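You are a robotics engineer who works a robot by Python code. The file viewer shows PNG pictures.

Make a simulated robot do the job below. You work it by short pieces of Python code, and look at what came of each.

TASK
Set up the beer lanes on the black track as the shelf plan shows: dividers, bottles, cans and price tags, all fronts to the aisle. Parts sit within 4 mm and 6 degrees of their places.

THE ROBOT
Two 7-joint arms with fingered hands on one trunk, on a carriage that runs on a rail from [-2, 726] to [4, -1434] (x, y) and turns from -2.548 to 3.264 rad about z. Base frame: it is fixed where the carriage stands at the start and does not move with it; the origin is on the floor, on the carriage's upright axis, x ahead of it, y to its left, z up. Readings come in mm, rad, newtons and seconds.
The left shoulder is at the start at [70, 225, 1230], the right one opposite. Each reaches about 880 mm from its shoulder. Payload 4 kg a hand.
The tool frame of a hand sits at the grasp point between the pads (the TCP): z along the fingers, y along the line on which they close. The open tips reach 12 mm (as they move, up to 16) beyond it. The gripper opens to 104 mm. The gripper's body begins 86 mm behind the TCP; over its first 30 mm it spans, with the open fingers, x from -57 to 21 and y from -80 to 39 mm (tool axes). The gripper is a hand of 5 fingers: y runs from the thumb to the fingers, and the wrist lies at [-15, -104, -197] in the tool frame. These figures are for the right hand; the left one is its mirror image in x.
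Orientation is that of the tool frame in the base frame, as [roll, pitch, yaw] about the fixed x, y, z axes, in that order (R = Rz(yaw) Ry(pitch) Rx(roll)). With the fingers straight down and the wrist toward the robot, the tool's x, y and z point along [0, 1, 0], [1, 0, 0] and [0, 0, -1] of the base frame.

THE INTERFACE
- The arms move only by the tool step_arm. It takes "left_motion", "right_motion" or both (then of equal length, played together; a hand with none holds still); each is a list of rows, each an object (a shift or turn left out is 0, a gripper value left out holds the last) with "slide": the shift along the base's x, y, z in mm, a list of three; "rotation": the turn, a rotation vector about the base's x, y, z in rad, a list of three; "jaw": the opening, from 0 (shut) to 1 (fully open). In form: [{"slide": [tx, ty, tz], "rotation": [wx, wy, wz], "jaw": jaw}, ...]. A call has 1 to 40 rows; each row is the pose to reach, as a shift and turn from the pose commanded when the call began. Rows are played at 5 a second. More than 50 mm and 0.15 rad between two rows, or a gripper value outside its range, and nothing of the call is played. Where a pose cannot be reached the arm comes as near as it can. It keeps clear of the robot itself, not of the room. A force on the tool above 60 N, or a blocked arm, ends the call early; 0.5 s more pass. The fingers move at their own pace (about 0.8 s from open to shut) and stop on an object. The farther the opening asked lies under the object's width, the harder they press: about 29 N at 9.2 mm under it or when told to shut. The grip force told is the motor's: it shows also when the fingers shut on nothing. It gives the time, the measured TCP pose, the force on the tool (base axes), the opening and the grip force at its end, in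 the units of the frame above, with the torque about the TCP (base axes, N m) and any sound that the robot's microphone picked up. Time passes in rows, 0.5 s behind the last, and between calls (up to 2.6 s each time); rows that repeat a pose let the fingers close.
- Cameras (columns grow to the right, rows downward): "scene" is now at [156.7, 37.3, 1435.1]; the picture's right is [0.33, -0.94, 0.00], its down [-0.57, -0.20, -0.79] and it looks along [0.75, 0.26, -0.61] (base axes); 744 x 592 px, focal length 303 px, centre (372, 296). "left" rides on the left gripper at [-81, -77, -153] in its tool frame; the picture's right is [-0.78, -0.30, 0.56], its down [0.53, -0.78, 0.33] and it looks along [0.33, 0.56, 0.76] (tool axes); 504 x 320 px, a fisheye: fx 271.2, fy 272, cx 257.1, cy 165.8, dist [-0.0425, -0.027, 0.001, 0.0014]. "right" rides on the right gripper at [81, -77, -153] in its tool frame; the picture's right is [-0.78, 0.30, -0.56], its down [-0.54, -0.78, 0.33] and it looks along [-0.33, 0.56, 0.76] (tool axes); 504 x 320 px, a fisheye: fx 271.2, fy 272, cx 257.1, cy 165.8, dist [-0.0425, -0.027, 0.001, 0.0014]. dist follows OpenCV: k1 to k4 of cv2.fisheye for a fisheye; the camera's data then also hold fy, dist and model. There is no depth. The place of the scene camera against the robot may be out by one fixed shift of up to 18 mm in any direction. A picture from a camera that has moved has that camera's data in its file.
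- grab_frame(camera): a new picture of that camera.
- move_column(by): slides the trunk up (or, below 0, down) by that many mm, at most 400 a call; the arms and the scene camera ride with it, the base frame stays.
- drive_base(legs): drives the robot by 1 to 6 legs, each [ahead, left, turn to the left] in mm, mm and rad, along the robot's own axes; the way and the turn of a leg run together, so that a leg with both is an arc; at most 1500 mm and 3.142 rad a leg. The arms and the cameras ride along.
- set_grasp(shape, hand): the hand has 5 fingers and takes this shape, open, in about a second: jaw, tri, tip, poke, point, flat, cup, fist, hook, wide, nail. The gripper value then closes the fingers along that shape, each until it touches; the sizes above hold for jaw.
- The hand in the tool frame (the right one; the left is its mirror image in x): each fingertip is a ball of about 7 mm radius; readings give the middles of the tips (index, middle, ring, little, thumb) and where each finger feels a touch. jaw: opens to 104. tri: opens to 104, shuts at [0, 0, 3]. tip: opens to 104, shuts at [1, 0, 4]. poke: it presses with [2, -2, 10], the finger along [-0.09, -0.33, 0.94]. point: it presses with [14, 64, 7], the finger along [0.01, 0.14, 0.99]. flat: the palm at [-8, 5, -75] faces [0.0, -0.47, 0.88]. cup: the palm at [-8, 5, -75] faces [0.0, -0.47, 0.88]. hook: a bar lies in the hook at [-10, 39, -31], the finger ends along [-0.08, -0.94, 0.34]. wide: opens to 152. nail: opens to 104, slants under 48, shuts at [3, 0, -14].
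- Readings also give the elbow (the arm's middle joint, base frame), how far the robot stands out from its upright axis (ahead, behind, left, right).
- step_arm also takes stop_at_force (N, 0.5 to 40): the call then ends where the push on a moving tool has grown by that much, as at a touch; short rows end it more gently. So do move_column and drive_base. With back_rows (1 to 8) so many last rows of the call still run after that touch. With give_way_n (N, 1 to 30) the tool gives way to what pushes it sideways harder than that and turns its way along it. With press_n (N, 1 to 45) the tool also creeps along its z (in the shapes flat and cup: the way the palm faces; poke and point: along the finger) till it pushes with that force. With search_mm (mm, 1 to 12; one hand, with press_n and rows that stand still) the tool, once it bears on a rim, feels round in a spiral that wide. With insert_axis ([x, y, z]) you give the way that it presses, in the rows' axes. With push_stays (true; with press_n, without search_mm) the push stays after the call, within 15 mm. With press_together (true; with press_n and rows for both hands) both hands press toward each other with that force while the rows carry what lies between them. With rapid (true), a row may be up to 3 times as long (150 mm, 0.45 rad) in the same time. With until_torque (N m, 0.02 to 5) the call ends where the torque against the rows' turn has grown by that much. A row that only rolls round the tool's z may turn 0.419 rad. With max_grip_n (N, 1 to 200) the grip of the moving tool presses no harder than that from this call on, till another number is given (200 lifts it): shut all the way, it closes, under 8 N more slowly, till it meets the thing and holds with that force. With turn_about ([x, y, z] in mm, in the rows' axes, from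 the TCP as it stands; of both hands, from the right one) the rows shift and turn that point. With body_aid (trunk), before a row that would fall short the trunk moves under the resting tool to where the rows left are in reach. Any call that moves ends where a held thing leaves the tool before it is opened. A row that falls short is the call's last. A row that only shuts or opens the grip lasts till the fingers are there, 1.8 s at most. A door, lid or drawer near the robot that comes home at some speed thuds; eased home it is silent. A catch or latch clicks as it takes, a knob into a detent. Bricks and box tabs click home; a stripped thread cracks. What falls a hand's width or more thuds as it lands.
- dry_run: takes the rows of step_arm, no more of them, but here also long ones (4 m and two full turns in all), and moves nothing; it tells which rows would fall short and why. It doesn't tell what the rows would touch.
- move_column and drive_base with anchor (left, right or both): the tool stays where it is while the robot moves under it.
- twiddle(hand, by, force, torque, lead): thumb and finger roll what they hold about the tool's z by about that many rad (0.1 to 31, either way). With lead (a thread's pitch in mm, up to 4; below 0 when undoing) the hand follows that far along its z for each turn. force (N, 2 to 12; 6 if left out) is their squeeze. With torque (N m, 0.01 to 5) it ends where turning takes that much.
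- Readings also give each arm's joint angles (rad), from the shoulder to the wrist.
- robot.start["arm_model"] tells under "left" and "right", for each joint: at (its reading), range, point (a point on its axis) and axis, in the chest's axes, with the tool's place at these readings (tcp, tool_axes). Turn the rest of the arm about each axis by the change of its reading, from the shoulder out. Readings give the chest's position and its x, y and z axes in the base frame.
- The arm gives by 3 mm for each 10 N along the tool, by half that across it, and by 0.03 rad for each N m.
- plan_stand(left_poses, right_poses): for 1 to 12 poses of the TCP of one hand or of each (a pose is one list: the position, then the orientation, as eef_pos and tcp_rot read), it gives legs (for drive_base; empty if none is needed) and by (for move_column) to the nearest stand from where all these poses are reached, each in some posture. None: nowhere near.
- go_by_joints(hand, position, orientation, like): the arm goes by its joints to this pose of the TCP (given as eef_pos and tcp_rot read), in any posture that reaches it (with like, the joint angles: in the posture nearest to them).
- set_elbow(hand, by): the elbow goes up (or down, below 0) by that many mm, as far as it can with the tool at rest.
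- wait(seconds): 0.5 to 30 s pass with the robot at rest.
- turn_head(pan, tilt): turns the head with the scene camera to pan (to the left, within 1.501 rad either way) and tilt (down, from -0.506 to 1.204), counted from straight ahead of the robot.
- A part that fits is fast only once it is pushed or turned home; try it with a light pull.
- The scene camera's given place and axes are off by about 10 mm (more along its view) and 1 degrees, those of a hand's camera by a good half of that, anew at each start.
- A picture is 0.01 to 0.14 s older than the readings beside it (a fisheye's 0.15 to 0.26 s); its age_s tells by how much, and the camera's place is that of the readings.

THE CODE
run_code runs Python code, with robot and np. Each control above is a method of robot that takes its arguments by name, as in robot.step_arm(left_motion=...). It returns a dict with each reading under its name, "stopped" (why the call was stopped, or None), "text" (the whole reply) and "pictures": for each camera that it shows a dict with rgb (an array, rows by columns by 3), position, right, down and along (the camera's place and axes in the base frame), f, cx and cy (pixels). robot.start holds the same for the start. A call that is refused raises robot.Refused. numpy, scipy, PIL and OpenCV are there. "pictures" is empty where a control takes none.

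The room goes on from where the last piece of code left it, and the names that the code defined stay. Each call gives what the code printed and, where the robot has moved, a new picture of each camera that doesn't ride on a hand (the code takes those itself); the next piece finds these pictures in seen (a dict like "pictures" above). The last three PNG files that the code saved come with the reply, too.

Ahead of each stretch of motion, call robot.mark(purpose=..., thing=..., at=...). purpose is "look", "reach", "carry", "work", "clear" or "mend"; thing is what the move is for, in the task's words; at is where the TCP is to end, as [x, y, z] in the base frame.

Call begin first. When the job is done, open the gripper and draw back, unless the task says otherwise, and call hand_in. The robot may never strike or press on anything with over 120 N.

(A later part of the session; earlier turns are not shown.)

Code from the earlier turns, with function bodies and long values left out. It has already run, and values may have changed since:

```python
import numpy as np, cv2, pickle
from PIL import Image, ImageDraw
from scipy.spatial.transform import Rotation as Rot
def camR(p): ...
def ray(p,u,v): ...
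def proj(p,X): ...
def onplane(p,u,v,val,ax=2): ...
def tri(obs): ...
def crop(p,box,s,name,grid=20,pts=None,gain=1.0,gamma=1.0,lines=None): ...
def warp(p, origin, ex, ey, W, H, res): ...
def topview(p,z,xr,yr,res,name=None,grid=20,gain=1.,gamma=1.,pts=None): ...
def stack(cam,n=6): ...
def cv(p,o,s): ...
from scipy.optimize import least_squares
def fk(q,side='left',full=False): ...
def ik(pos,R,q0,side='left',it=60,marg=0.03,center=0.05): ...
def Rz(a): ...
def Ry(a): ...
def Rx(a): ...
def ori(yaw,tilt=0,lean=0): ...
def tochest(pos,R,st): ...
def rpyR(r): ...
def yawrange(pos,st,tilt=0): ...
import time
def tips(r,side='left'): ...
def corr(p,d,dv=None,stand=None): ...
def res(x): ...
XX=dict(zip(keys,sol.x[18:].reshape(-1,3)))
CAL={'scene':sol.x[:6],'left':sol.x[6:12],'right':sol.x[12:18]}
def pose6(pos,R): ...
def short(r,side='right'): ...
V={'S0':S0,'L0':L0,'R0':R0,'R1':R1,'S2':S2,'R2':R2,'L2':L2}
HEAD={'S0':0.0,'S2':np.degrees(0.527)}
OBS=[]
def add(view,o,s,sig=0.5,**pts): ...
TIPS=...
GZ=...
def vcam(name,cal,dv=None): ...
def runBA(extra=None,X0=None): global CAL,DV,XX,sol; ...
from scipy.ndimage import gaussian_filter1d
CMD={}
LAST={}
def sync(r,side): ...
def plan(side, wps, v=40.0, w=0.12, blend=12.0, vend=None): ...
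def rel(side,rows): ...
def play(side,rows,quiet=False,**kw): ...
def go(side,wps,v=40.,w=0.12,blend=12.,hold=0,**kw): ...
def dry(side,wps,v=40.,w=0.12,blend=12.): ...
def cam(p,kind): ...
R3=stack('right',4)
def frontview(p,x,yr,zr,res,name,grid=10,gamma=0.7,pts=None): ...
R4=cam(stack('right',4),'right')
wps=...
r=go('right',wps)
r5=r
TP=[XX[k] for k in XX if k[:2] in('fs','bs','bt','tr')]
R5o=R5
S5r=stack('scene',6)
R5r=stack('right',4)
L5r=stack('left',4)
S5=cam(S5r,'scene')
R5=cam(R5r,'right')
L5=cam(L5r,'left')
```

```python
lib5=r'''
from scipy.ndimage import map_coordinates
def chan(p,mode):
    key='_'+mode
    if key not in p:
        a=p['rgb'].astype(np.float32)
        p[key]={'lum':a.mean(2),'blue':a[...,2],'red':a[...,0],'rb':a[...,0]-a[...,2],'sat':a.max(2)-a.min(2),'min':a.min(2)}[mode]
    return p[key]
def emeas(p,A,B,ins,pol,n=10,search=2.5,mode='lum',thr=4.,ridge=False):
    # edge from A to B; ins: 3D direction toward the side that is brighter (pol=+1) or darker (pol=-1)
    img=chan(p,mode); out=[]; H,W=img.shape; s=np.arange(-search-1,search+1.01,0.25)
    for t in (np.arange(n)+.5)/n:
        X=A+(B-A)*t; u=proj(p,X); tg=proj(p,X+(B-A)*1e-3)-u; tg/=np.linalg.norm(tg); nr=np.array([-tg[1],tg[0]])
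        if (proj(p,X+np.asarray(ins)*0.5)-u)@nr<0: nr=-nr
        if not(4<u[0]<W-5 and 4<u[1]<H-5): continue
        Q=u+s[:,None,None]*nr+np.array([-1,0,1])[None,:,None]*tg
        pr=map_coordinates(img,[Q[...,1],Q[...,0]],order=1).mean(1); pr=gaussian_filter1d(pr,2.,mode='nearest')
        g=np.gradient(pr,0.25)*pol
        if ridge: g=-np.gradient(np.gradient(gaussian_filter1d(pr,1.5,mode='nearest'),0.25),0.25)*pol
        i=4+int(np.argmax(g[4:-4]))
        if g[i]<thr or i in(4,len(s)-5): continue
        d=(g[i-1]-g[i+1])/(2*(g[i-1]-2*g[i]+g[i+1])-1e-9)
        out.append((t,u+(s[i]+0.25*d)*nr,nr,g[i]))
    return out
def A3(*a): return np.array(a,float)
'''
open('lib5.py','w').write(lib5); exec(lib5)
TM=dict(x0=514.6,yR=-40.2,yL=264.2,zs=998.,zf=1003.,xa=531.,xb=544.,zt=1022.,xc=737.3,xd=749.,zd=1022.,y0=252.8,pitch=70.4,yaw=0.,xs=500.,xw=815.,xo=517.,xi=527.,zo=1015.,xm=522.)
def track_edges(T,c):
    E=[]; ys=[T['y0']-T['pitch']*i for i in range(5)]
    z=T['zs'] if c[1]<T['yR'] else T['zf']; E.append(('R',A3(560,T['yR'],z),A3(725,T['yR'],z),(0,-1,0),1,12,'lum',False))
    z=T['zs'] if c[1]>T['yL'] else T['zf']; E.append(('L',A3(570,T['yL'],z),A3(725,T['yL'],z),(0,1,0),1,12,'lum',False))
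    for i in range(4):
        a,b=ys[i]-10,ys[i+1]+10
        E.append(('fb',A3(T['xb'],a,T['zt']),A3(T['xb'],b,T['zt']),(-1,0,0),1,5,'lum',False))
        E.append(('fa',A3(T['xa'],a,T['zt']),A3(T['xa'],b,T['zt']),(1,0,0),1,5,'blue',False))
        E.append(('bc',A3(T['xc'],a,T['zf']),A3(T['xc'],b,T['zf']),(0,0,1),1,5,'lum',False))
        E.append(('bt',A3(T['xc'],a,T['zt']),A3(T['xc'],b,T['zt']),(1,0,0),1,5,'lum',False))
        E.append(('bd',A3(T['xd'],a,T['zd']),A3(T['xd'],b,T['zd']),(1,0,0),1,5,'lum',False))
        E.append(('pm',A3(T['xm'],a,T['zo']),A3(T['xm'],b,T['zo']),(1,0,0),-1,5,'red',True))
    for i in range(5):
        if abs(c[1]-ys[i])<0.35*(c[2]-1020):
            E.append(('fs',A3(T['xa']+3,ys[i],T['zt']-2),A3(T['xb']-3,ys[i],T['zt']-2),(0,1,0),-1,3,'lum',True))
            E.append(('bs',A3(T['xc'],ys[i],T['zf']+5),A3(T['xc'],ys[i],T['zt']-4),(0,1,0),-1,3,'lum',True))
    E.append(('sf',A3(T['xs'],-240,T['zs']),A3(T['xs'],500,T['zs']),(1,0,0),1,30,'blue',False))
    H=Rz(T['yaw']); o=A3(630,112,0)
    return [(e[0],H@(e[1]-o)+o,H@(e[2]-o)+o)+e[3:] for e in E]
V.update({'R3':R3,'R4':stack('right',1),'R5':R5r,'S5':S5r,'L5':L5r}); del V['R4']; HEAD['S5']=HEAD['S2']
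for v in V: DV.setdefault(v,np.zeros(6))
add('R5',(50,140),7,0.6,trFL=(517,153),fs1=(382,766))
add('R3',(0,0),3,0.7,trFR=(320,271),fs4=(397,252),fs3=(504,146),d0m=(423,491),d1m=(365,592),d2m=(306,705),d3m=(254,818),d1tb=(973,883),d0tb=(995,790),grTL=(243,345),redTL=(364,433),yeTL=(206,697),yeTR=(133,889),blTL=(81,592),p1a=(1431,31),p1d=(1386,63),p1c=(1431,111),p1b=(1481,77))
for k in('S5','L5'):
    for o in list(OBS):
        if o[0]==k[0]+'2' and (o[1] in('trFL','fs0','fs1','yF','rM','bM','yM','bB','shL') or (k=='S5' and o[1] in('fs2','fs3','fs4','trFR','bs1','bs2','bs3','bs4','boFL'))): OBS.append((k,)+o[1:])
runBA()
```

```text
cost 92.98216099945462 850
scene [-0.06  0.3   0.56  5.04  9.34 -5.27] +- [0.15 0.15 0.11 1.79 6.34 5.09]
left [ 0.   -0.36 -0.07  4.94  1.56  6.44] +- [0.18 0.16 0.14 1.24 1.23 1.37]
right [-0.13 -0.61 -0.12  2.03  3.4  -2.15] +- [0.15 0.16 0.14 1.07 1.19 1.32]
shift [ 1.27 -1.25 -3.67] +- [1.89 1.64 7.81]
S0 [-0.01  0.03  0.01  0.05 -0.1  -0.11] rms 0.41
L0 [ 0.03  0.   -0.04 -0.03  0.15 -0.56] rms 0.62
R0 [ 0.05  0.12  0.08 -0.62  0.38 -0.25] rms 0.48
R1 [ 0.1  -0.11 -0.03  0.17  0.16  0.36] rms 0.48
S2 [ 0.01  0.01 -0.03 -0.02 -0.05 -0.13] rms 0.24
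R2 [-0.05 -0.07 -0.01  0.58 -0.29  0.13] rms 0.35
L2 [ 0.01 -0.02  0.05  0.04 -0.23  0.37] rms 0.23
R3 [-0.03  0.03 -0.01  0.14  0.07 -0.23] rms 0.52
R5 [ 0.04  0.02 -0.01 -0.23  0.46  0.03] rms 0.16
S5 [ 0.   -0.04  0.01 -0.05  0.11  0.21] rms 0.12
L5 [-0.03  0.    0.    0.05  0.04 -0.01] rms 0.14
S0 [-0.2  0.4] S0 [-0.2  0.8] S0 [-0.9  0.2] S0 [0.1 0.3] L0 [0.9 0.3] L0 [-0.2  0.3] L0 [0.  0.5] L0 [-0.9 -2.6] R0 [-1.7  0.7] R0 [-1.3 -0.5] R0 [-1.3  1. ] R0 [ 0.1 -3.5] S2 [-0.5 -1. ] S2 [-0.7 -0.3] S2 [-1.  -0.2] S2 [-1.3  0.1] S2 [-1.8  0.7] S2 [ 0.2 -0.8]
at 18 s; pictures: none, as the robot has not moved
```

```python
DM=dict(L=215.5,H=66.,c=22.,t=4.)
def div_pts(D,pose):
    # pose: x,y,z of bottom middle; roll(x),pitch(y),yaw(z) deg
    L,H,c,t=D['L'],D['H'],D['c'],D['t']; R=Rz(pose[5])@Ry(pose[4])@Rx(pose[3])
    o=np.array([[-L/2,0],[-L/2,H-c],[-L/2+c,H],[L/2-c,H],[L/2,H-c],[L/2,0]])
    f=lambda y:np.c_[o[:,0],np.full(6,y),o[:,1]]@R.T+pose[:3]
    return f(-t/2),f(t/2)
def lerp(a,b,s,t): return a+(b-a)*s,a+(b-a)*t
def div_edges(D,pose,v,c):
    r,l=div_pts(D,pose); m=(r+l)/2; E=[]
    if v[0]=='R':
        E.append(('db',*lerp(r[0],r[5],0.08,0.9),(0,0,1),1,25,'lum',False))
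        E.append(('df',*lerp(r[0],r[1],0.1,0.45),(1,0,0),1,4,'lum',False))
    if v[0]=='S':
        n=r if c[1]<pose[1] else l
        E.append(('db',*lerp(n[0],n[5],0.1,0.8),(0,0,1),1,16,'lum',False))
    if v[0]=='L':
        E.append(('dt',*lerp(m[2],m[3],0.02,0.3),(0,1,0),1,8,'lum',True))
        E.append(('dc',*lerp(m[1],m[2],0.1,0.9),(0,1,0),1,4,'lum',True))
    return E
DP=[('R5','r',0,50+580/7-.5,140+262/7-.5),('R5','r',1,50+662/7-.5,140+108/7-.5),('R5','r',2,50+935/7-.5,140+135/7-.5),('R5','r',5,240+635/8-.5,220+460/8-.5),('R5','r',4,240+897/8-.5,220+418/8-.5),('R5','r',3,240+925/8-.5,220+330/8-.5),
('S5','m',0,250+246/9-.5,220+942/9-.5),('S5','r',5,250+511/9-.5,220+375/9-.5),('L5','m',0,385+388/7-.5,20+1080/7-.5)]
pose=np.array([637.,245,1033,-5,0,0])
tk=list(TM); dk=['L','H','c']
def jointfit(iters=3,search=2.5):
    global CAL,DV,XX,TM,DM,pose
    keys=sorted(XX); vs=list(V); ki={k:i for i,k in enumerate(keys)}; nv=len(vs)
    by={v:[o for o in OBS if o[0]==v] for v in vs}
    arr={v:(np.array([ki[o[1]] for o in by[v]],int),np.array([o[2:4] for o in by[v]]).reshape(-1,2),np.array([o[4] for o in by[v]])) for v in vs}
    TM0=dict(TM)
    for it in range(iters):
        C={v:vcam(v,CAL,DV[v]) for v in vs}; cp={v:C[v]['position'] for v in vs}
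        def alle(T,D,ps,v): return track_edges(T,cp[v])+(div_edges(D,ps,v,cp[v]) if v[1]=='5' else [])
        M={}
        for v in vs:
            m=[]
            for j,e in enumerate(alle(TM,DM,pose,v)):
                if v[0]=='S' and e[0] in('bd','pm','bt'): continue
                for t,u,nr,g in emeas(C[v],e[1],e[2],e[3],e[4],e[5],search,e[6],thr=(1.5 if e[7] else 3),ridge=e[7]): m.append((j,t,*u,*nr))
            M[v]=np.array(m)
        n0=21+6*nv; n1=n0+len(tk); n2=n1+3; n3=n2+6
        def un(x): return {'scene':x[:6],'left':x[6:12],'right':x[12:18],'shift':x[18:21]},x[21:n0].reshape(nv,6),dict(zip(tk,x[n0:n1])),dict(DM,**dict(zip(dk,x[n1:n2]))),x[n2:n3],x[n3:].reshape(-1,3)
        def res(x,show=False):
            cal,dv,T,D,ps,X=un(x); r=[]; C={v:vcam(v,cal,dv[i]) for i,v in enumerate(vs)}
            for v in vs:
                I,U,s=arr[v]; r.append(((proj(C[v],X[I])-U)/s[:,None]).ravel())
                E=alle(T,D,ps,v); A=np.array([e[1] for e in E]); B=np.array([e[2] for e in E]); m=M[v]; j=m[:,0].astype(int)
                e=((proj(C[v],A[j]+(B[j]-A[j])*m[:,1:2])-m[:,2:4])*m[:,4:6]).sum(1); r.append(e/0.6)
                if show:
                    nms=np.array([E[k][0] for k in j]); print(v,{n:(round(float(np.median(e[nms==n])),2),int((nms==n).sum())) for n in dict.fromkeys(nms.tolist())})
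            for v,Tp,u,w,s in TIPS: r.append((proj(C[v],Tp)-[u,w])/s)
            rr,ll=div_pts(D,ps)
            for v,s,i,u,w in DP:
                e=proj(C[v],{'r':rr,'l':ll,'m':(rr+ll)/2}[s][i])-[u,w]; r.append(e/0.6)
                if show: print(v,s,i,e)
            r+=[x[0:6]/[1,1,1,8,8,12],x[6:12]/[.6,.6,.6,4,4,7],x[12:18]/[.6,.6,.6,4,4,7],x[18:21]/8,(dv/[.12,.12,.12,.8,.8,.8]).ravel(),(x[n0:n1]-[TM0[k] for k in tk])/5,(x[n1:n2]-[215.5,66,22])/2]
            for g in GZ:
                z=X[[ki[k] for k in g],2]; r.append((z-z.mean())/0.5)
            r.append(np.array([X[ki['trFR']][0]-T['x0'],X[ki['trFL']][0]-T['x0']])/1.)
            return np.concatenate(r)
        x=np.r_[CAL['scene'],CAL['left'],CAL['right'],CAL['shift'],np.ravel([DV[v] for v in vs]),[TM[k] for k in tk],[DM[k] for k in dk],pose,np.ravel([XX[k] for k in keys])]
        for k in range(2):
            r0=res(x); J=np.stack([(res(x+np.eye(len(x))[i]*1e-3)-r0)/1e-3 for i in range(len(x))],1); dx=np.zeros(len(x))
            for _ in range(8):
                rl=r0+J@dx; w=1/(1+(rl/1.5)**2) if _ else 1/np.sqrt(1+(rl/3)**2)
                Hs=J.T@(J*w[:,None])+1e-6*np.eye(len(x)); dx=-np.linalg.solve(Hs,J.T@(w*r0))
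            x=x+dx
        CAL,dv,TM,DM,pose,X=un(x); DV=dict(zip(vs,dv)); XX=dict(zip(keys,X))
    res(x,True); sd=np.sqrt(np.diag(np.linalg.inv(Hs)))
    print({k:round(float(v),1) for k,v in TM.items()},DM,pose,sd[n2:n3]); print(CAL); print(DV)
t=time.time(); jointfit(3); print(time.time()-t)
```

```text
S0 {'R': (-0.15, 12), 'L': (-0.1, 12), 'fb': (0.23, 20), 'fa': (0.2, 20), 'bc': (-0.05, 20), 'fs': (0.1, 9), 'bs': (0.04, 9), 'sf': (0.03, 30)}
L0 {'R': (-0.15, 12), 'L': (-0.29, 12), 'fb': (-0.33, 20), 'fa': (-0.0, 20), 'bc': (0.01, 20), 'bt': (-0.01, 20), 'bd': (0.07, 20), 'pm': (-0.6, 20), 'fs': (0.02, 12), 'bs': (-0.02, 12), 'sf': (0.04, 18)}
R0 {'R': (0.13, 12), 'L': (0.28, 12), 'fb': (0.3, 20), 'fa': (0.22, 20), 'bc': (-0.09, 20), 'bt': (0.09, 16), 'pm': (0.04, 20), 'bd': (-0.08, 15), 'sf': (0.22, 19)}
R1 {'R': (0.22, 7), 'bc': (-0.04, 18), 'bt': (-0.0, 9), 'bd': (0.26, 13), 'fb': (0.42, 8), 'fa': (0.16, 7), 'pm': (-0.02, 7), 'sf': (0.16, 13)}
S2 {'R': (-0.19, 12), 'L': (-0.03, 12), 'fb': (0.21, 20), 'fa': (0.26, 20), 'bc': (-0.07, 20), 'fs': (0.15, 9), 'bs': (0.12, 9), 'sf': (-0.02, 30)}
R2 {'R': (0.11, 12), 'L': (0.21, 12), 'fb': (0.09, 20), 'fa': (0.2, 20), 'bt': (0.1, 10), 'pm': (-1.82, 16), 'bc': (0.21, 13), 'bd': (-0.1, 9), 'sf': (0.12, 30)}
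L2 {'L': (-0.21, 12), 'fb': (-0.09, 10), 'fa': (-0.24, 10), 'bc': (-0.03, 15), 'bt': (0.03, 15), 'bd': (-0.02, 15), 'pm': (0.73, 10), 'fs': (-0.06, 6), 'bs': (-0.26, 6), 'sf': (-0.07, 15)}
R3 {'R': (0.1, 11), 'L': (0.15, 12), 'bc': (0.02, 15), 'bt': (0.01, 15), 'bd': (-0.1, 10), 'fb': (-0.15, 15), 'fa': (-0.2, 15), 'pm': (0.39, 14), 'sf': (-0.26, 16)}
R5 {'fb': (-0.34, 10), 'fa': (-0.47, 10), 'bc': (0.28, 5), 'bt': (-0.01, 4), 'bd': (-0.51, 4), 'fs': (0.08, 3), 'sf': (0.07, 17), 'db': (0.02, 25), 'df': (-0.02, 4)}
S5 {'R': (0.01, 12), 'L': (0.54, 12), 'fb': (0.24, 20), 'fa': (0.24, 20), 'bc': (-0.15, 20), 'fs': (-0.13, 9), 'bs': (-0.05, 9), 'sf': (-0.07, 30), 'db': (-0.08, 16)}
L5 {'L': (-0.3, 11), 'fb': (-0.03, 10), 'fa': (-0.26, 10), 'bc': (-0.06, 12), 'bt': (-0.09, 10), 'pm': (0.71, 10), 'bd': (-0.0, 9), 'fs': (-0.25, 6), 'bs': (2.07, 3), 'sf': (-0.07, 15), 'dt': (-0.03, 8), 'dc': (0.09, 4)}
R5 r 0 [-0.04  0.49]
R5 r 1 [-0.2  -0.24]
R5 r 2 [ 0.05 -0.02]
R5 r 5 [-0.29  0.13]
R5 r 4 [-1.75  0.15]
R5 r 3 [0.41 0.48]
S5 m 0 [ 0.04 -0.62]
S5 r 5 [ 0.36 -0.09]
L5 m 0 [-0.34 -0.25]
{'x0': 511.9, 'yR': -39.4, 'yL': 263.3, 'zs': 998.3, 'zf': 1002.7, 'xa': 528.9, 'xb': 541.9, 'zt': 1022.0, 'xc': 733.8, 'xd': 751.0, 'zd': 1018.0, 'y0': 251.6, 'pitch': 69.9, 'yaw': 0.1, 'xs': 499.2, 'xw': 815.0, 'xo': 517.0, 'xi': 527.0, 'zo': 1025.1, 'xm': 523.0} {'L': np.float64(214.26074905627127), 'H': np.float64(65.66739191719829), 'c': np.float64(22.54551851086899), 't': 4.0} [ 635.8   246.52 1035.04   -4.39    0.47    0.85] [1.05 0.87 1.38 0.41 0.42 0.21]
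{'scene': array([-0.3 ,  0.3 ,  0.64,  4.67,  7.92, -4.77]), 'left': array([-0.18, -0.28,  0.02,  4.4 ,  0.61,  7.09]), 'right': array([-0.09, -0.72,  0.03,  2.02,  3.26, -1.3 ]), 'shift': array([ 1.33, -0.68, -3.2 ])}
{'S0': array([ 0.  ,  0.02,  0.01,  0.05, -0.08, -0.14]), 'L0': array([ 0.  , -0.01, -0.04, -0.18,  0.47, -0.94]), 'R0': array([ 0.05,  0.26,  0.16, -0.11, -0.  , -0.26]), 'R1': array([ 0.05, -0.21, -0.01, -0.21,  0.13,  0.1 ]), 'S2': array([-0.02, -0.01, -0.02,  0.06,  0.05, -0.19]), 'R2': array([-0.04, -0.07, -0.01,  0.6 , -0.36,  0.56]), 'L2': array([-0.  , -0.  ,  0.04,  0.1 , -0.32,  0.63]), 'R3': array([-0.01,  0.07, -0.04,  0.2 , -0.11, -0.12]), 'R5': array([ 0.04,  0.02, -0.03, -0.36,  0.6 , -0.17]), 'S5': array([ 0.01, -0.  ,  0.01, -0.13, -0.  ,  0.32]), 'L5': array([ 0.  ,  0.02,  0.01,  0.29, -0.02, -0.03])}
46.62073254585266
at 18 s; pictures: none, as the robot has not moved
```

```python
lib6=r'''
def poseR(ps): return Rz(ps[5])@Ry(ps[4])@Rx(ps[3])
def Rpose(p,R): return np.r_[p,Rot.from_matrix(R).as_euler('xyz',degrees=True)]
def handfor(side,ps,tg,r):
    # commanded hand pose that takes the held thing from pose ps to pose tg
    pm=np.array(r[side+'_eef_pos']); dR=poseR(tg)@poseR(ps).T
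    return CMD[side][0]+(dR@(pm-ps[:3])+tg[:3]-pm),dR@CMD[side][1]
def sil_edges(r,l,c,ranges):
    E=[]; cen=(r.mean(0)+l.mean(0))/2; ny=(l[0]-r[0]); near,far=(r,l) if (c-cen)@ny<0 else (l,r); n=len(r)
    for i,(s,t,k) in ranges:
        j=(i+1)%n; d=r[j]-r[i]; o=np.cross(d,ny); o/=np.linalg.norm(o)
        if o@((r[i]+r[j])/2-cen)<0: o=-o
        Q=far if o@(c-r[i])>0 else near
        A,B=lerp(Q[i],Q[j],s,t); mid=(A+B)/2; w=np.cross(B-A,mid-c); w/=np.linalg.norm(w)
        if w@(cen-mid)<0: w=-w
        E.append(('d%d'%i,A,B,w,1,k,'lum',False))
    return E
DRANGE={'right':[(5,(.03,.97,30)),(0,(.15,.85,5)),(1,(.15,.85,5)),(2,(.02,.25,6)),(4,(.15,.7,4))],
        'scene':[(5,(.3,.95,14)),(0,(.15,.85,5)),(1,(.15,.85,4)),(2,(.02,.2,4))],
        'left':[(5,(.7,.95,6)),(0,(.15,.85,5)),(1,(.15,.85,4)),(2,(.02,.25,5))]}
def fitpart(views,ps0,edgef,prior=(3,3,2,3,1,1.5),searches=(4,2.5,2,2),show=True,trackf=None):
    ks=list(views); x=np.r_[ps0,np.zeros(6*len(ks))]; trackf=trackf or (lambda c:track_edges(TM,c))
    for se in searches:
        C={k:corr(views[k],np.zeros(6),x[6+6*i:12+6*i]) for i,k in enumerate(ks)}; M={}; TE={k:[e for e in trackf(C[k]['position']) if e[0] not in('pm',) and not(k=='scene' and e[0] in('bd','bt'))] for k in ks}
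        for k in ks:
            m=[]
            for j,e in enumerate(TE[k]+edgef(x[:6],k,C[k]['position'])):
                for t,u,nr,g in emeas(C[k],e[1],e[2],e[3],e[4],e[5],se if k!='scene' else min(se,2),e[6],thr=(1.5 if e[7] else 3),ridge=e[7]): m.append((j,t,*u,*nr))
            M[k]=np.array(m).reshape(-1,6)
        def res(x,show=False):
            r=[(x[:6]-ps0)/prior,(x[6:].reshape(-1,6)/[.15,.15,.15,1,1,1]).ravel()]
            for i,k in enumerate(ks):
                c=corr(views[k],np.zeros(6),x[6+6*i:12+6*i]); E=TE[k]+edgef(x[:6],k,C[k]['position']); m=M[k]; j=m[:,0].astype(int)
                A=np.array([e[1] for e in E]); B=np.array([e[2] for e in E])
                e=((proj(c,A[j]+(B[j]-A[j])*m[:,1:2])-m[:,2:4])*m[:,4:6]).sum(1); r.append(e/0.5)
                if show:
                    nms=np.array([E[q][0] for q in j]); print(' ',k,x[6+6*i:12+6*i],' '.join('%s %.1f(%d)'%(n,np.median(e[nms==n]),(nms==n).sum()) for n in dict.fromkeys(nms.tolist())))
            return np.concatenate(r)
        s=least_squares(res,x,loss='cauchy',f_scale=1.5,max_nfev=25); x=s.x
    if show: res(x,True)
    r0=res(x); J=np.stack([(res(x+np.eye(len(x))[i]*1e-3)-r0)/1e-3 for i in range(len(x))],1); sd=np.sqrt(np.diag(np.linalg.inv(J.T@(J/(1+(r0[:,None]/1.5)**2)))))
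    print('pose',x[:6],'+-',sd[:6])
    return x[:6],{k:corr(views[k],np.zeros(6),x[6+6*i:12+6*i]) for i,k in enumerate(ks)}
def dedge(ps,k,c): return sil_edges(*div_pts(DM,ps),c,DRANGE[k])
def outline(r,l): return [(q[i],q[(i+1)%len(q)]) for q in (r,l) for i in range(len(q))]
def autobox(p,pts,m=15):
    u=proj(p,np.array(pts)); H,W=p['rgb'].shape[:2]
    return (int(max(0,u[:,0].min()-m)),int(max(0,u[:,1].min()-m)),int(min(W,u[:,0].max()+m)),int(min(H,u[:,1].max()+m)))
def montage(ims,name):
    H=max(i.height for i in ims); im=Image.new('RGB',(sum(i.width for i in ims),H)); x=0
    for i in ims: im.paste(i,(x,0)); x+=i.width
    im.save(name)
def showpart(C,r,l,name='a.png',H=640):
    ims=[]
    for k,p in C.items():
        b=autobox(p,np.r_[r,l]); s=max(2,min(8,H//max(1,b[3]-b[1]),900//max(1,b[2]-b[0]))); ims.append(crop(p,b,s,name,grid=0,gamma=0.75,pts=np.r_[r,l]))
    montage(ims,name)
def look(*ks): return {k:cam(stack(k,4),k) for k in ks}
'''
open('lib6.py','w').write(lib6); exec(lib6)
SY=[TM['y0']-TM['pitch']*i for i in range(5)]; XC=(TM['xb']+TM['xc'])/2; print(SY,XC)
ps,C=fitpart({'right':cam(R5r,'right'),'scene':cam(S5r,'scene'),'left':cam(L5r,'left')},pose,dedge)
tg=np.array([XC,SY[0],1027,0,0,0.1]); p,R=handfor('right',(ps+pose)/2,tg,r5); print(p)
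robot.mark(purpose='carry',thing='first divider',at=(p-[0,0,24]).tolist())
r=go('right',[(p,R,None)],v=8,w=0.04,blend=0)
```

```text
[np.float64(251.61665741942898), np.float64(181.7224522290039), np.float64(111.82824703857881), np.float64(41.934041848153726), np.float64(-27.960163342271358)] 637.809313239963
  right [ 0.01  0.05 -0.04 -0.21  0.83  0.01] fb -0.3(10) fa -0.5(10) bc 0.2(5) bt -0.1(4) bd -0.6(4) fs -0.0(3) sf 0.1(17) d5 0.0(30) d0 0.0(5) d1 0.3(5) d2 -0.6(3) d4 -0.1(4)
  scene [ 0.05  0.05  0.03 -0.2  -0.39  1.05] R 0.0(12) L 0.4(12) fb 0.2(20) fa 0.3(20) bc -0.1(20) fs -0.1(9) bs -0.1(9) sf 0.0(30) d5 -0.1(14) d0 -0.4(5) d1 0.5(4) d2 -0.0(4)
  left [ 0.02 -0.01 -0.   -0.18 -0.18  0.21] L -0.2(10) fb -0.1(10) fa -0.1(10) bc -0.0(12) bt -0.1(11) bd 0.0(8) fs -0.2(6) bs 1.6(3) sf 0.0(15) d5 0.0(6) d0 0.1(5) d1 -0.1(4) d2 0.0(5)
pose [ 635.68  246.65 1034.96   -4.37    1.49    1.12] +- [0.24 0.23 0.47 0.2  0.32 0.11]
[ 617.64  253.49 1083.69]
t 18.5 n 2 stop None pos [ 617.2  252.3 1083.7] err [-0.44 -1.19  0.01] rerr(deg) [0.16 0.04 0.24] F [0.7, -0.8, -0.8] T [0.04, 0.01, -0.01] w 0.1 gf 28.7
     right_touch [[9.4, 0.4, 3.6], [-8.8, 1.1, 2.8], None, None, [0.3, -1.6, 2.0]]
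     right joints allow a turn about the tool's z of [2.967, -1.222]
at 19 s; pictures: scene
```

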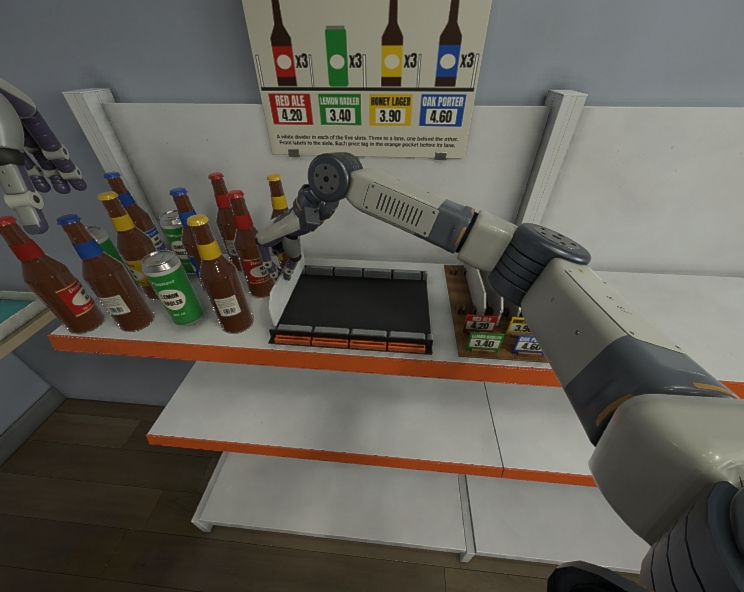

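```python
ps,C=fitpart(look('right','scene','left'),tg,dedge); print('target',tg)
showpart(C,*div_pts(DM,ps))
```

```text
right [ 0.61 -0.08 -0.14 -0.88 -0.02  0.73] L 0.3(12) fb -0.6(9) fa -0.5(10) bc 0.2(4) bt -0.3(4) bd 0.1(3) sf 0.1(16) d5 -0.1(30) d0 -0.3(5) d1 0.1(4) d2 -1.0(1) d4 0.0(4)
  scene [ 0.02  0.09 -0.01  0.02 -0.01  1.41] R -0.1(12) L -0.3(12) fb 0.2(20) fa 0.3(20) bc -0.1(20) fs -0.1(9) bs -0.1(9) sf 0.0(30) d5 0.5(14) d0 0.1(5) d1 0.3(4) d2 -0.2(4)
  left [-0.18 -0.06 -0.11  0.31 -0.37  0.41] L -0.4(7) fb -0.2(10) fa -0.1(10) bc -0.0(9) bt 0.0(7) bd -0.0(5) fs -0.1(4) sf 0.0(15) d5 -0.2(6) d0 0.1(5) d1 0.1(4) d2 -0.1(5)
pose [ 637.4   254.06 1027.05    0.73    0.87    0.66] +- [0.24 0.24 0.48 0.23 0.32 0.14]
target [ 637.81  251.62 1027.      0.      0.      0.1 ]
at 19 s; pictures: a.png
```

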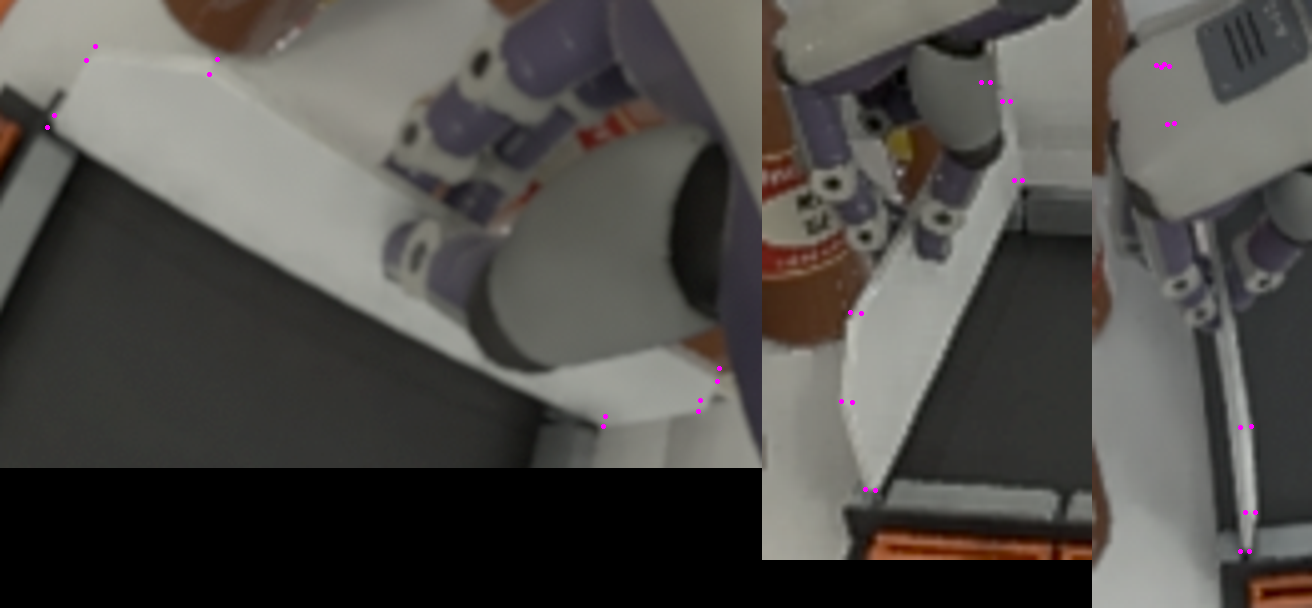

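```python
VW=look('right','scene','left')
def slotlines(T):
    L=[]
    for i in range(5):
        y=T['y0']-T['pitch']*i
        L+=[(A3(T['xa'],y,T['zt']),A3(T['xb'],y,T['zt'])),(A3(T['xc'],y,T['zt']),A3(T['xc']+13,y,T['zt'])),(A3(T['xc'],y,T['zt']),A3(T['xc'],y,T['zf']))]
    H=Rz(T['yaw']); o=A3(630,112,0)
    return [(H@(a-o)+o,H@(b-o)+o) for a,b in L]
crop(C['right'],(60,130,400,320),4,'a.png',gamma=0.7,lines=slotlines(TM),grid=0)
montage([crop(C['left'],(415,140,455,195),14,'b.png',gamma=0.7,lines=slotlines(TM),grid=0),crop(C['scene'],(260,245,320,345),8,'b.png',gamma=0.7,lines=slotlines(TM),grid=0)],'b.png')
print(VW['right']['position'],C['right']['position'])
```

```text
[ 535.22  162.04 1227.87] [ 534.35  162.02 1228.6 ]
at 19 s; pictures: a.png, b.png
```

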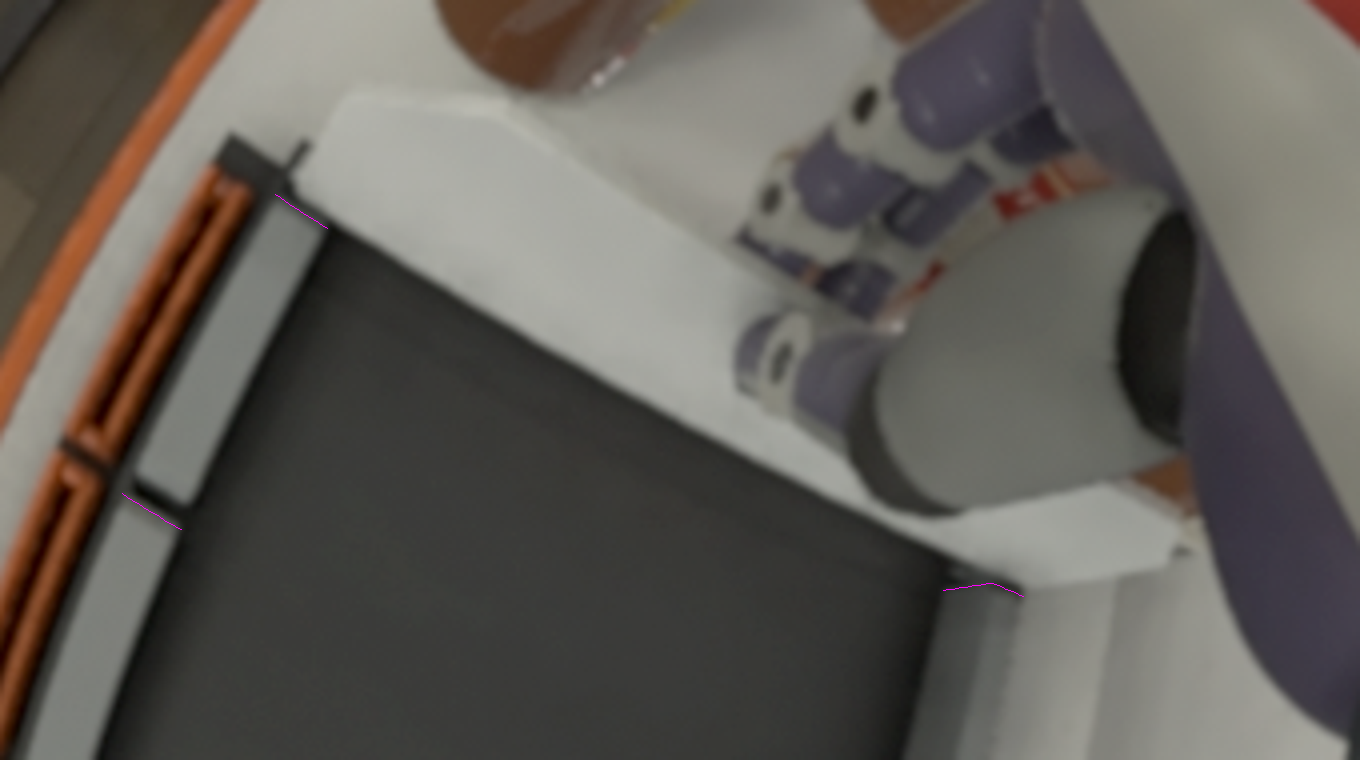

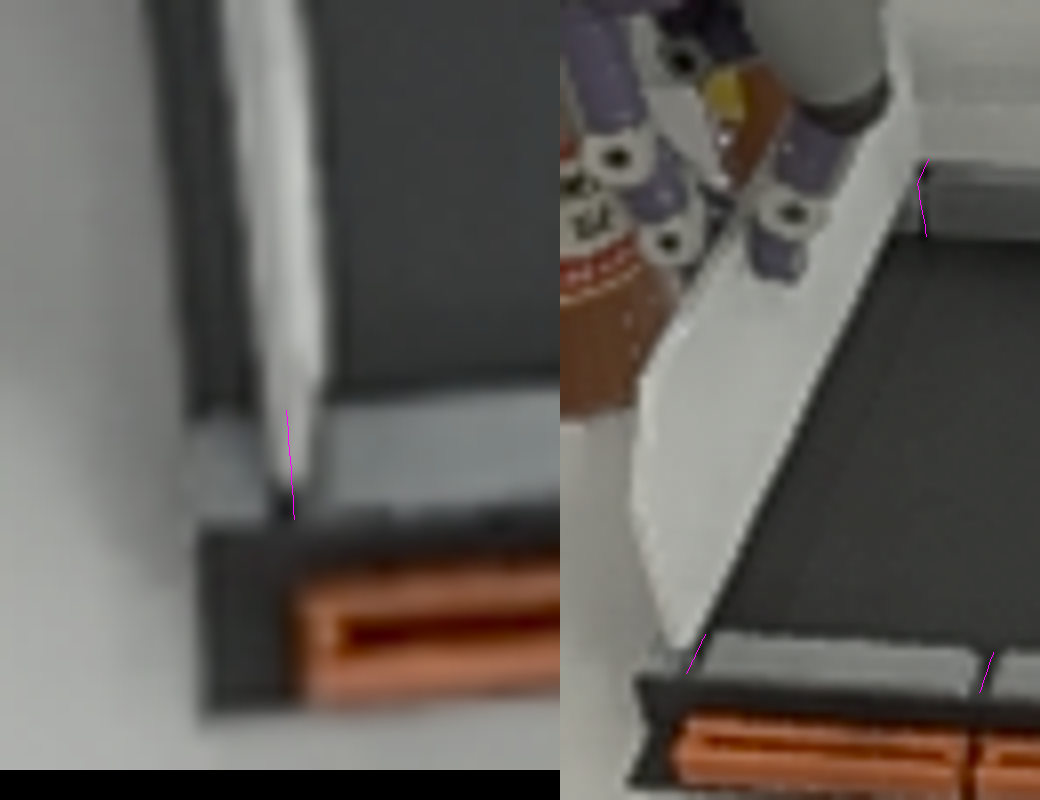

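```python
src=lib6.replace("thr=(1.5 if e[7] else 3),ridge=e[7]): m.append((j,t,*u,*nr))","""thr=(1.5 if e[7] else 3),ridge=e[7]):
                    X=e[1]+(e[2]-e[1])*t
                    if k=='right' and cv2.pointPolygonTest(RMASK,tuple(map(float,u)),False)>=0: continue
                    if hidden(C[k],X,OCC+([solid(x[:6])] if j<len(TE[k]) else [])): continue
                    m.append((j,t,*u,*nr))""").replace("trackf=None):","trackf=None,solid=lambda ps:np.vstack(div_pts(DM,ps))):")
src+=r'''
RMASK=np.array([[238,188],[262,142],[322,110],[360,103],[504,200],[504,320],[385,320],[356,262],[352,247],[295,262],[272,252],[238,226]],np.float32)
from scipy.spatial import ConvexHull
_H={}
def hidden(c,X,solids,m=2.5):
    o=np.asarray(c['position']); d=o-X
    for S in solids:
        key=S.tobytes()
        if key not in _H: _H[key]=ConvexHull(S).equations
        Eq=_H[key]; a=Eq[:,:3]@X+Eq[:,3]-m; b=Eq[:,:3]@d; lo,hi=0,1
        with np.errstate(divide='ignore',invalid='ignore'): t=-a/b
        if (b<0).any(): lo=max(lo,t[b<0].max())
        if (b>0).any(): hi=min(hi,t[b>0].min())
        if lo<hi: return True
    return False
'''
lib6=src; open('lib6.py','w').write(lib6); exec(lib6); OCC=[]
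ps,C=fitpart(VW,tg,dedge)
crop(C['right'],(60,130,400,320),4,'a.png',gamma=0.7,lines=slotlines(TM),grid=0,pts=np.vstack(div_pts(DM,ps)))
```

```text
right [-0.02 -0.02 -0.11 -0.57  0.09  1.67] fb -0.4(9) fa -0.5(10) bc 0.1(4) bt -0.3(4) bd 0.1(3) fs -0.1(3) sf 0.1(16) d5 0.0(30) d0 -0.2(5) d1 0.1(4) d2 -0.5(1) d4 0.0(4)
  scene [-0.01  0.02 -0.02  0.73 -0.03 -0.38] R -0.1(12) fb 0.1(20) fa 0.3(20) bc 0.0(20) fs 0.0(9) bs 0.0(9) sf -0.1(30) d5 -0.0(14) d0 -0.0(5) d1 0.3(4) d2 0.1(4)
  left [-0.22 -0.07 -0.11  0.29 -0.52  0.25] L -0.2(7) fb -0.2(10) fa -0.1(10) bc -0.1(9) bt 0.0(7) bd -0.0(5) fs 0.2(3) sf 0.0(15) d5 0.1(6) d0 -0.1(5) d1 0.1(4) d2 -0.0(5)
pose [ 637.71  252.58 1025.7     0.08    0.37    0.37] +- [0.24 0.26 0.49 0.21 0.31 0.13]
at 19 s; pictures: a.png
```

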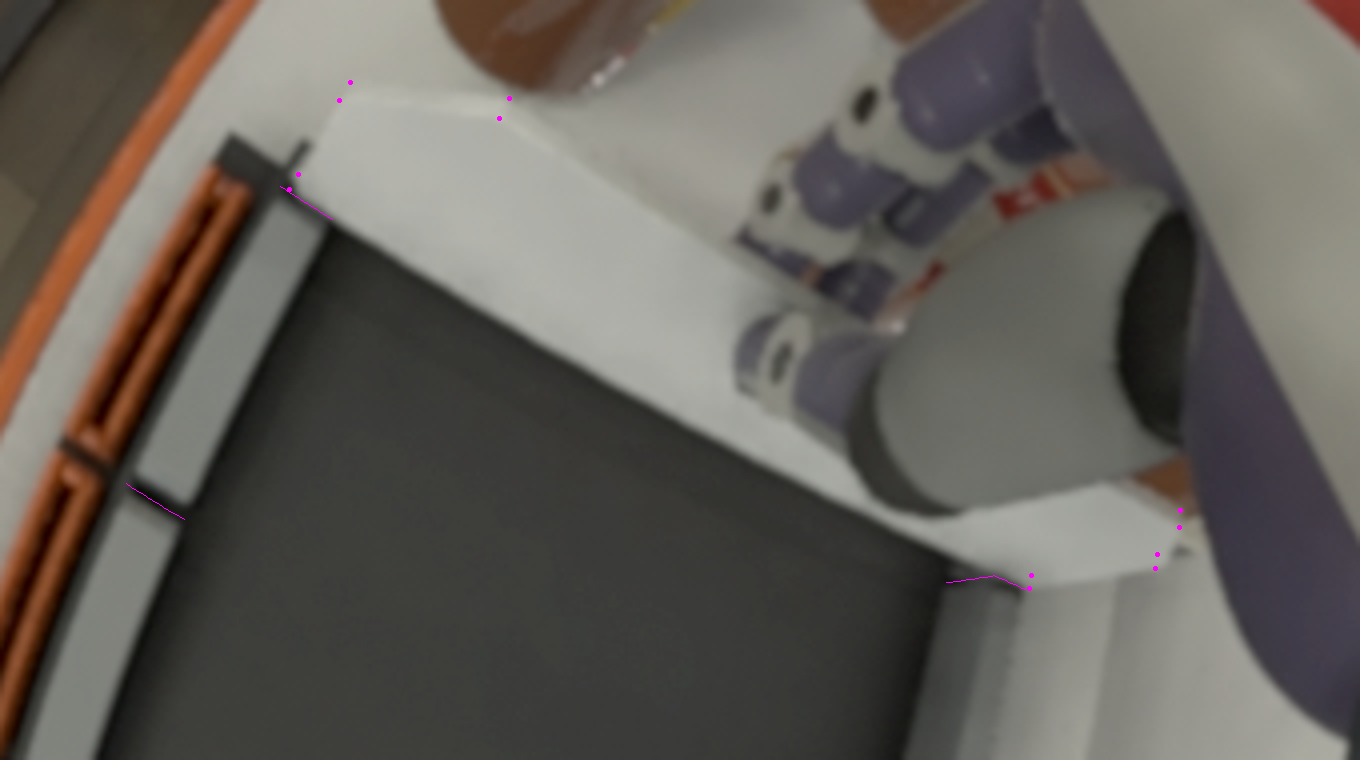

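```python
r6=LAST['r']
tg=np.array([XC,SY[0]+0.1,1023,0,0,0.1]); p,R=handfor('right',ps,tg,r6)
print('expect floor at TCP z',r6['right_eef_pos'][2]-(ps[2]-TM['zf']))
r=go('right',[(p,R,None,3),(p-[0,0,23],R,None,4)],blend=0,stop_at_force=6)
print(r['text'][:300])
```

```text
expect floor at TCP z 1060.7465120110505
t 20.4 n 7 stop stopped in row 7 (right hand): the force on the tool changed by as much as was asked; the commanded pose now lies on the row's line, as far along as the tool got pos [ 614.   252.3 1067. ] err [-3.36 -0.5   9.14] rerr(deg) [ 0.35 -0.22  0.11] F [-3.1, -0.2, 0.6] T [0.01, -0.05, 0.03] w 0.1 gf 28.8
     right_touch [[8.9, 0.9, 3.2], [-9.3, 2.1, 3.5], None, None, [-0.2, -2.2, 2.4]]
     right joints allow a turn about the tool's z of [3.142, -1.222]
     stopped in row 7 (right hand) the force on the tool changed by as much as was asked; the commanded pose now lies on the row's line, as far along as the tool got
time: 20.4
left_eef_pos: [422.0, 388.2, 1306.9]
left_tcp_rot: [3.141, 0.0, 2.096]
left_contact_force: [0.7, 0.4, -0.2]
left_ft_torque: [0.01, -0.01, 0.03]
left_width: 103.4
left_gripper_force: 0.0
left_shape: jaw
left_fingertips: [[-6.3, 58.1, 3.1], [11.6, 58.8, 3.8], [28.9, 60.2, 0.4], [42.9, 56.8,
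at 20 s; pictures: scene
```

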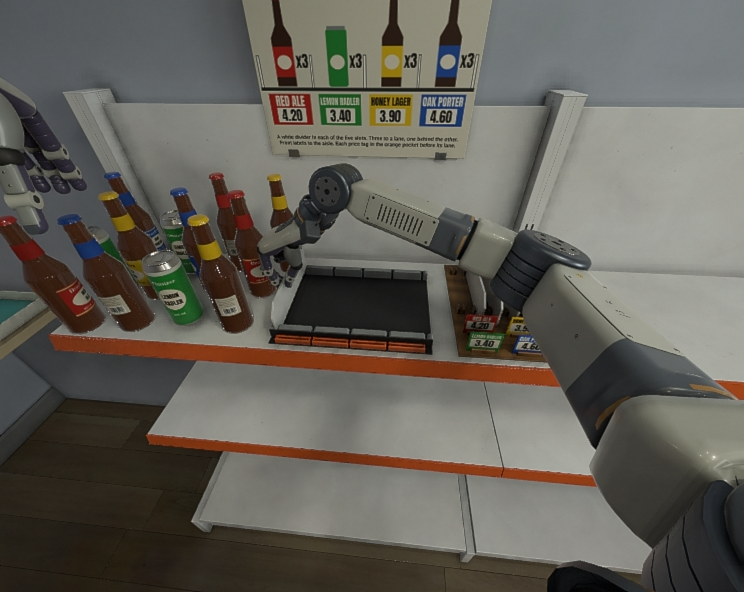

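```python
r7=r
VW=look('right','scene','left')
ps,C=fitpart(VW,np.array([XC,SY[0],1009,0,0,0.1]),dedge,prior=(3,3,4,3,4,1.5),searches=(6,4,2.5,2))
crop(C['right'],(60,130,400,320),4,'a.png',gamma=0.7,lines=slotlines(TM),grid=0,pts=np.vstack(div_pts(DM,ps)))
montage([crop(C['left'],(415,140,455,195),14,'b.png',gamma=0.7,grid=0,pts=np.vstack(div_pts(DM,ps))),crop(C['scene'],(260,245,320,345),8,'b.png',gamma=0.7,grid=0,pts=np.vstack(div_pts(DM,ps)))],'b.png')
```

```text
right [-0.11 -0.08 -0.   -0.17 -0.   -0.46] fb -0.4(8) fa -0.7(9) bc 0.0(4) bt -0.4(4) bd 0.3(4) fs 0.2(3) sf 0.1(16) d5 -0.0(29) d0 -0.2(4) d1 0.3(5) d2 -0.6(3) d4 0.0(4)
  scene [ 0.02  0.05  0.02  0.31 -0.11  0.55] R -0.0(12) fb 0.2(20) fa 0.3(20) bc -0.1(20) fs -0.1(9) bs -0.0(9) sf 0.0(30) d5 0.1(13) d0 -0.1(5) d1 0.4(4) d2 -0.1(4)
  left [ 0.    0.04 -0.07  0.18 -0.26 -0.28] L -0.3(9) fb -0.1(10) fa -0.1(10) bt -1.1(2) bd 0.3(2) bc -0.0(5) fs 0.1(3) sf -0.0(15) d5 -0.0(6) d0 0.2(5) d1 0.1(4) d2 -0.2(5)
pose [ 638.3   252.32 1011.79    0.05   -3.34   -0.17] +- [0.24 0.26 0.5  0.21 0.35 0.14]
at 20 s; pictures: a.png, b.png
```

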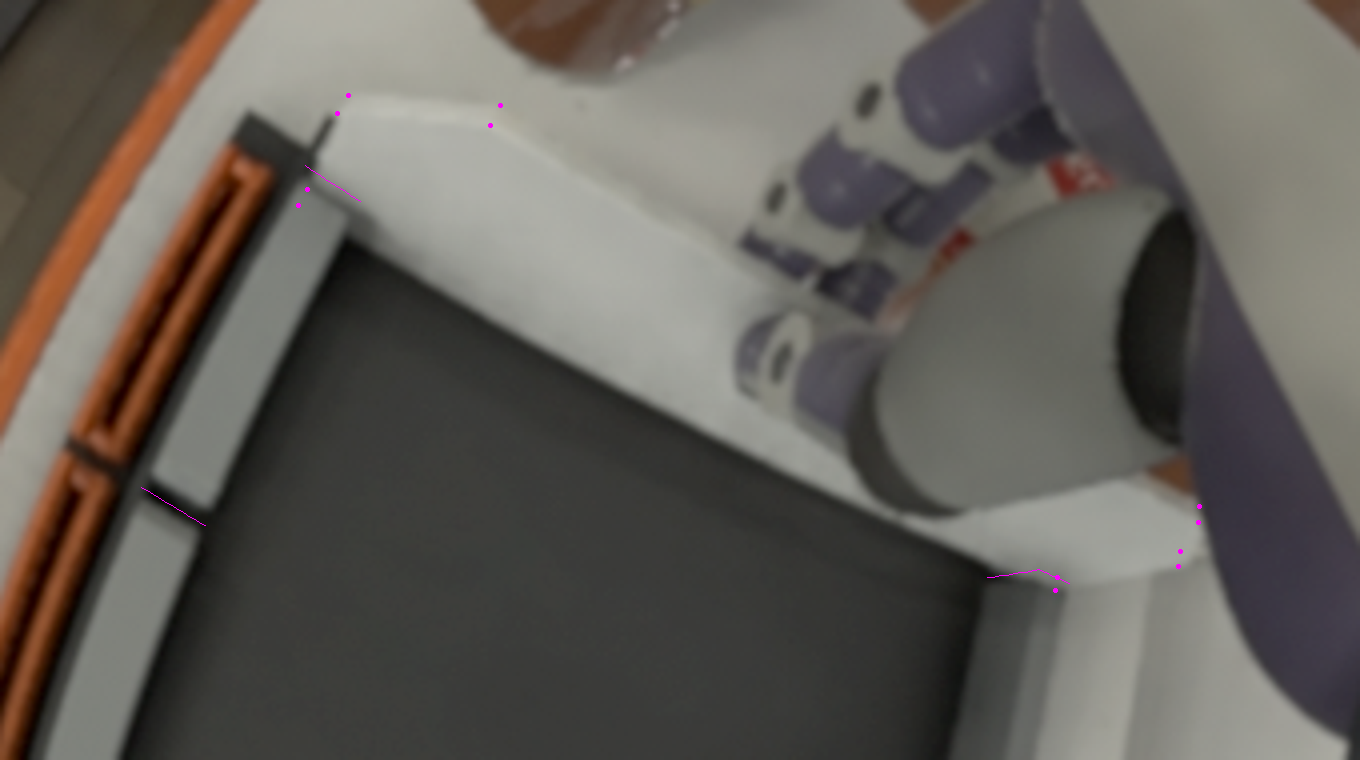

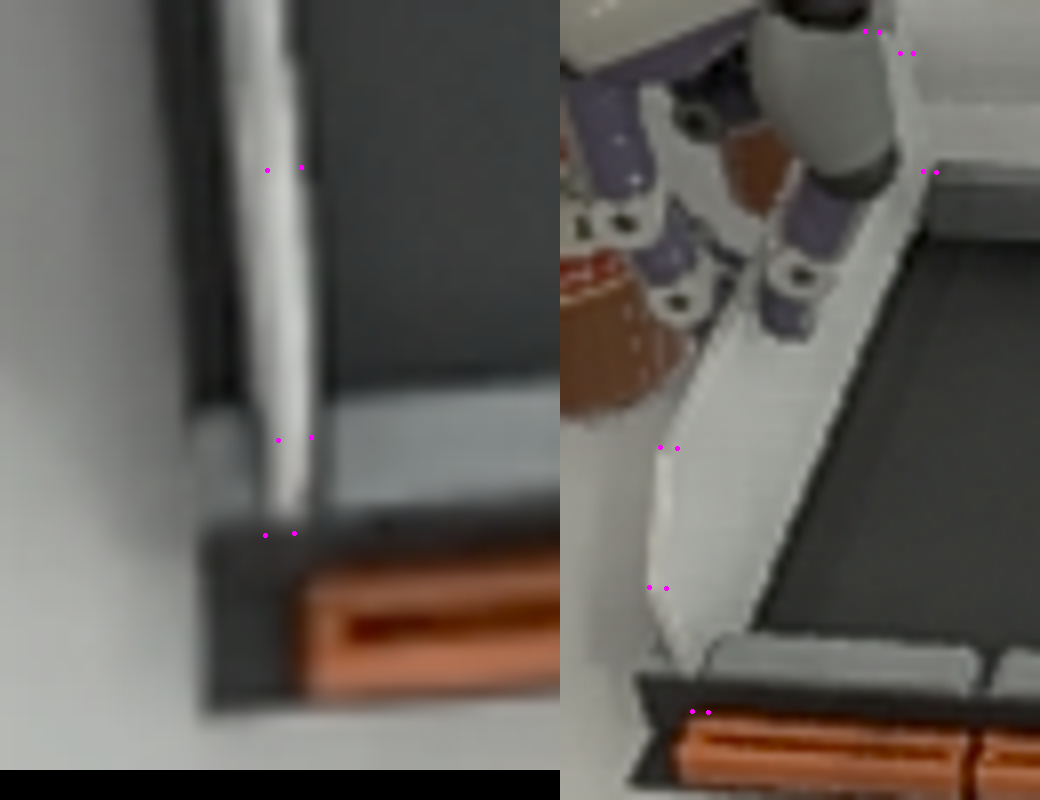

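```python
tg=np.array([636.0,ps[1]-0.3,TM['zf']-0.5,0,0,0.0]); p,R=handfor('right',ps,tg,r7); print(p-CMD['right'][0])
pm_,Rm_=handfor('right',ps,np.array([636.0,ps[1]-0.3,1009.5,0,-2.4,-0.1]),r7)
robot.mark(purpose='carry',thing='first divider',at=p.tolist())
r=go('right',[(pm_,Rm_,None,3),(p,R,None,3)],w=0.02,blend=0,stop_at_force=10)
```

```text
[ 0.96 -0.32 -8.23]
t 22.1 n 4 stop stopped in row 4 (right hand): the force on the tool changed by as much as was asked; the commanded pose now lies on the row's line, as far along as the tool got pos [ 614.2  250.6 1067.7] err [-0.76 -1.38  8.93] rerr(deg) [ 0.26 -0.76  0.17] F [-3.9, 0.4, 3.6] T [0.0, -0.1, 0.02] w 0.1 gf 29.3
     right_touch [[9.1, 1.4, 3.7], [-8.7, 3.3, 3.4], None, None, [0.0, -2.2, 2.8]]
     right joints allow a turn about the tool's z of [2.967, -1.047]
     stopped in row 4 (right hand) the force on the tool changed by as much as was asked; the commanded pose now lies on the row's line, as far along as the tool got
at 22 s; pictures: scene
```

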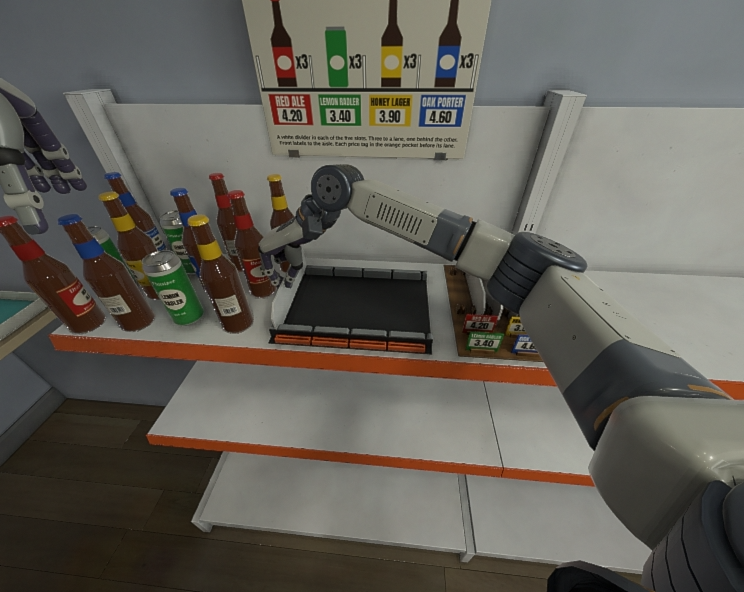

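```python
r8=LAST['r']
VW=look('right','scene','left')
ps,C=fitpart(VW,np.array([637,SY[0],1003,0,0,0.1]),dedge,prior=(3,3,4,3,4,1.5),searches=(6,4,2.5,2))
crop(C['right'],(60,130,400,320),4,'a.png',gamma=0.7,lines=slotlines(TM),grid=0,pts=np.vstack(div_pts(DM,ps)))
```

```text
right [ 0.11 -0.05 -0.04 -0.04  0.95  0.41] fb -0.6(8) fa -0.6(9) bc 0.1(4) bt -0.3(4) bd 0.3(3) fs 0.3(3) sf 0.0(16) d5 0.0(29) d0 -0.4(4) d1 0.5(5) d2 -0.3(3) d4 -0.1(4)
  scene [-0.02  0.05  0.01  0.33  0.15  0.67] R -0.0(12) fb 0.2(20) fa 0.2(20) bc -0.0(20) fs -0.0(9) bs -0.1(9) sf 0.0(30) d5 0.0(13) d0 -0.0(5) d1 0.0(4) d2 -0.4(4)
  left [-0.02  0.06 -0.08  0.78 -0.28 -1.49] L -0.3(10) fb -0.2(10) fa -0.1(10) bc 0.1(7) bt -0.0(5) bd -0.9(3) fs 0.1(3) sf 0.1(15) d5 0.1(6) d0 0.0(5) d1 0.1(4) d2 0.1(5)
pose [ 638.45  252.14 1011.2    -0.69   -3.5     0.07] +- [0.24 0.26 0.49 0.21 0.35 0.14]
at 22 s; pictures: a.png
```

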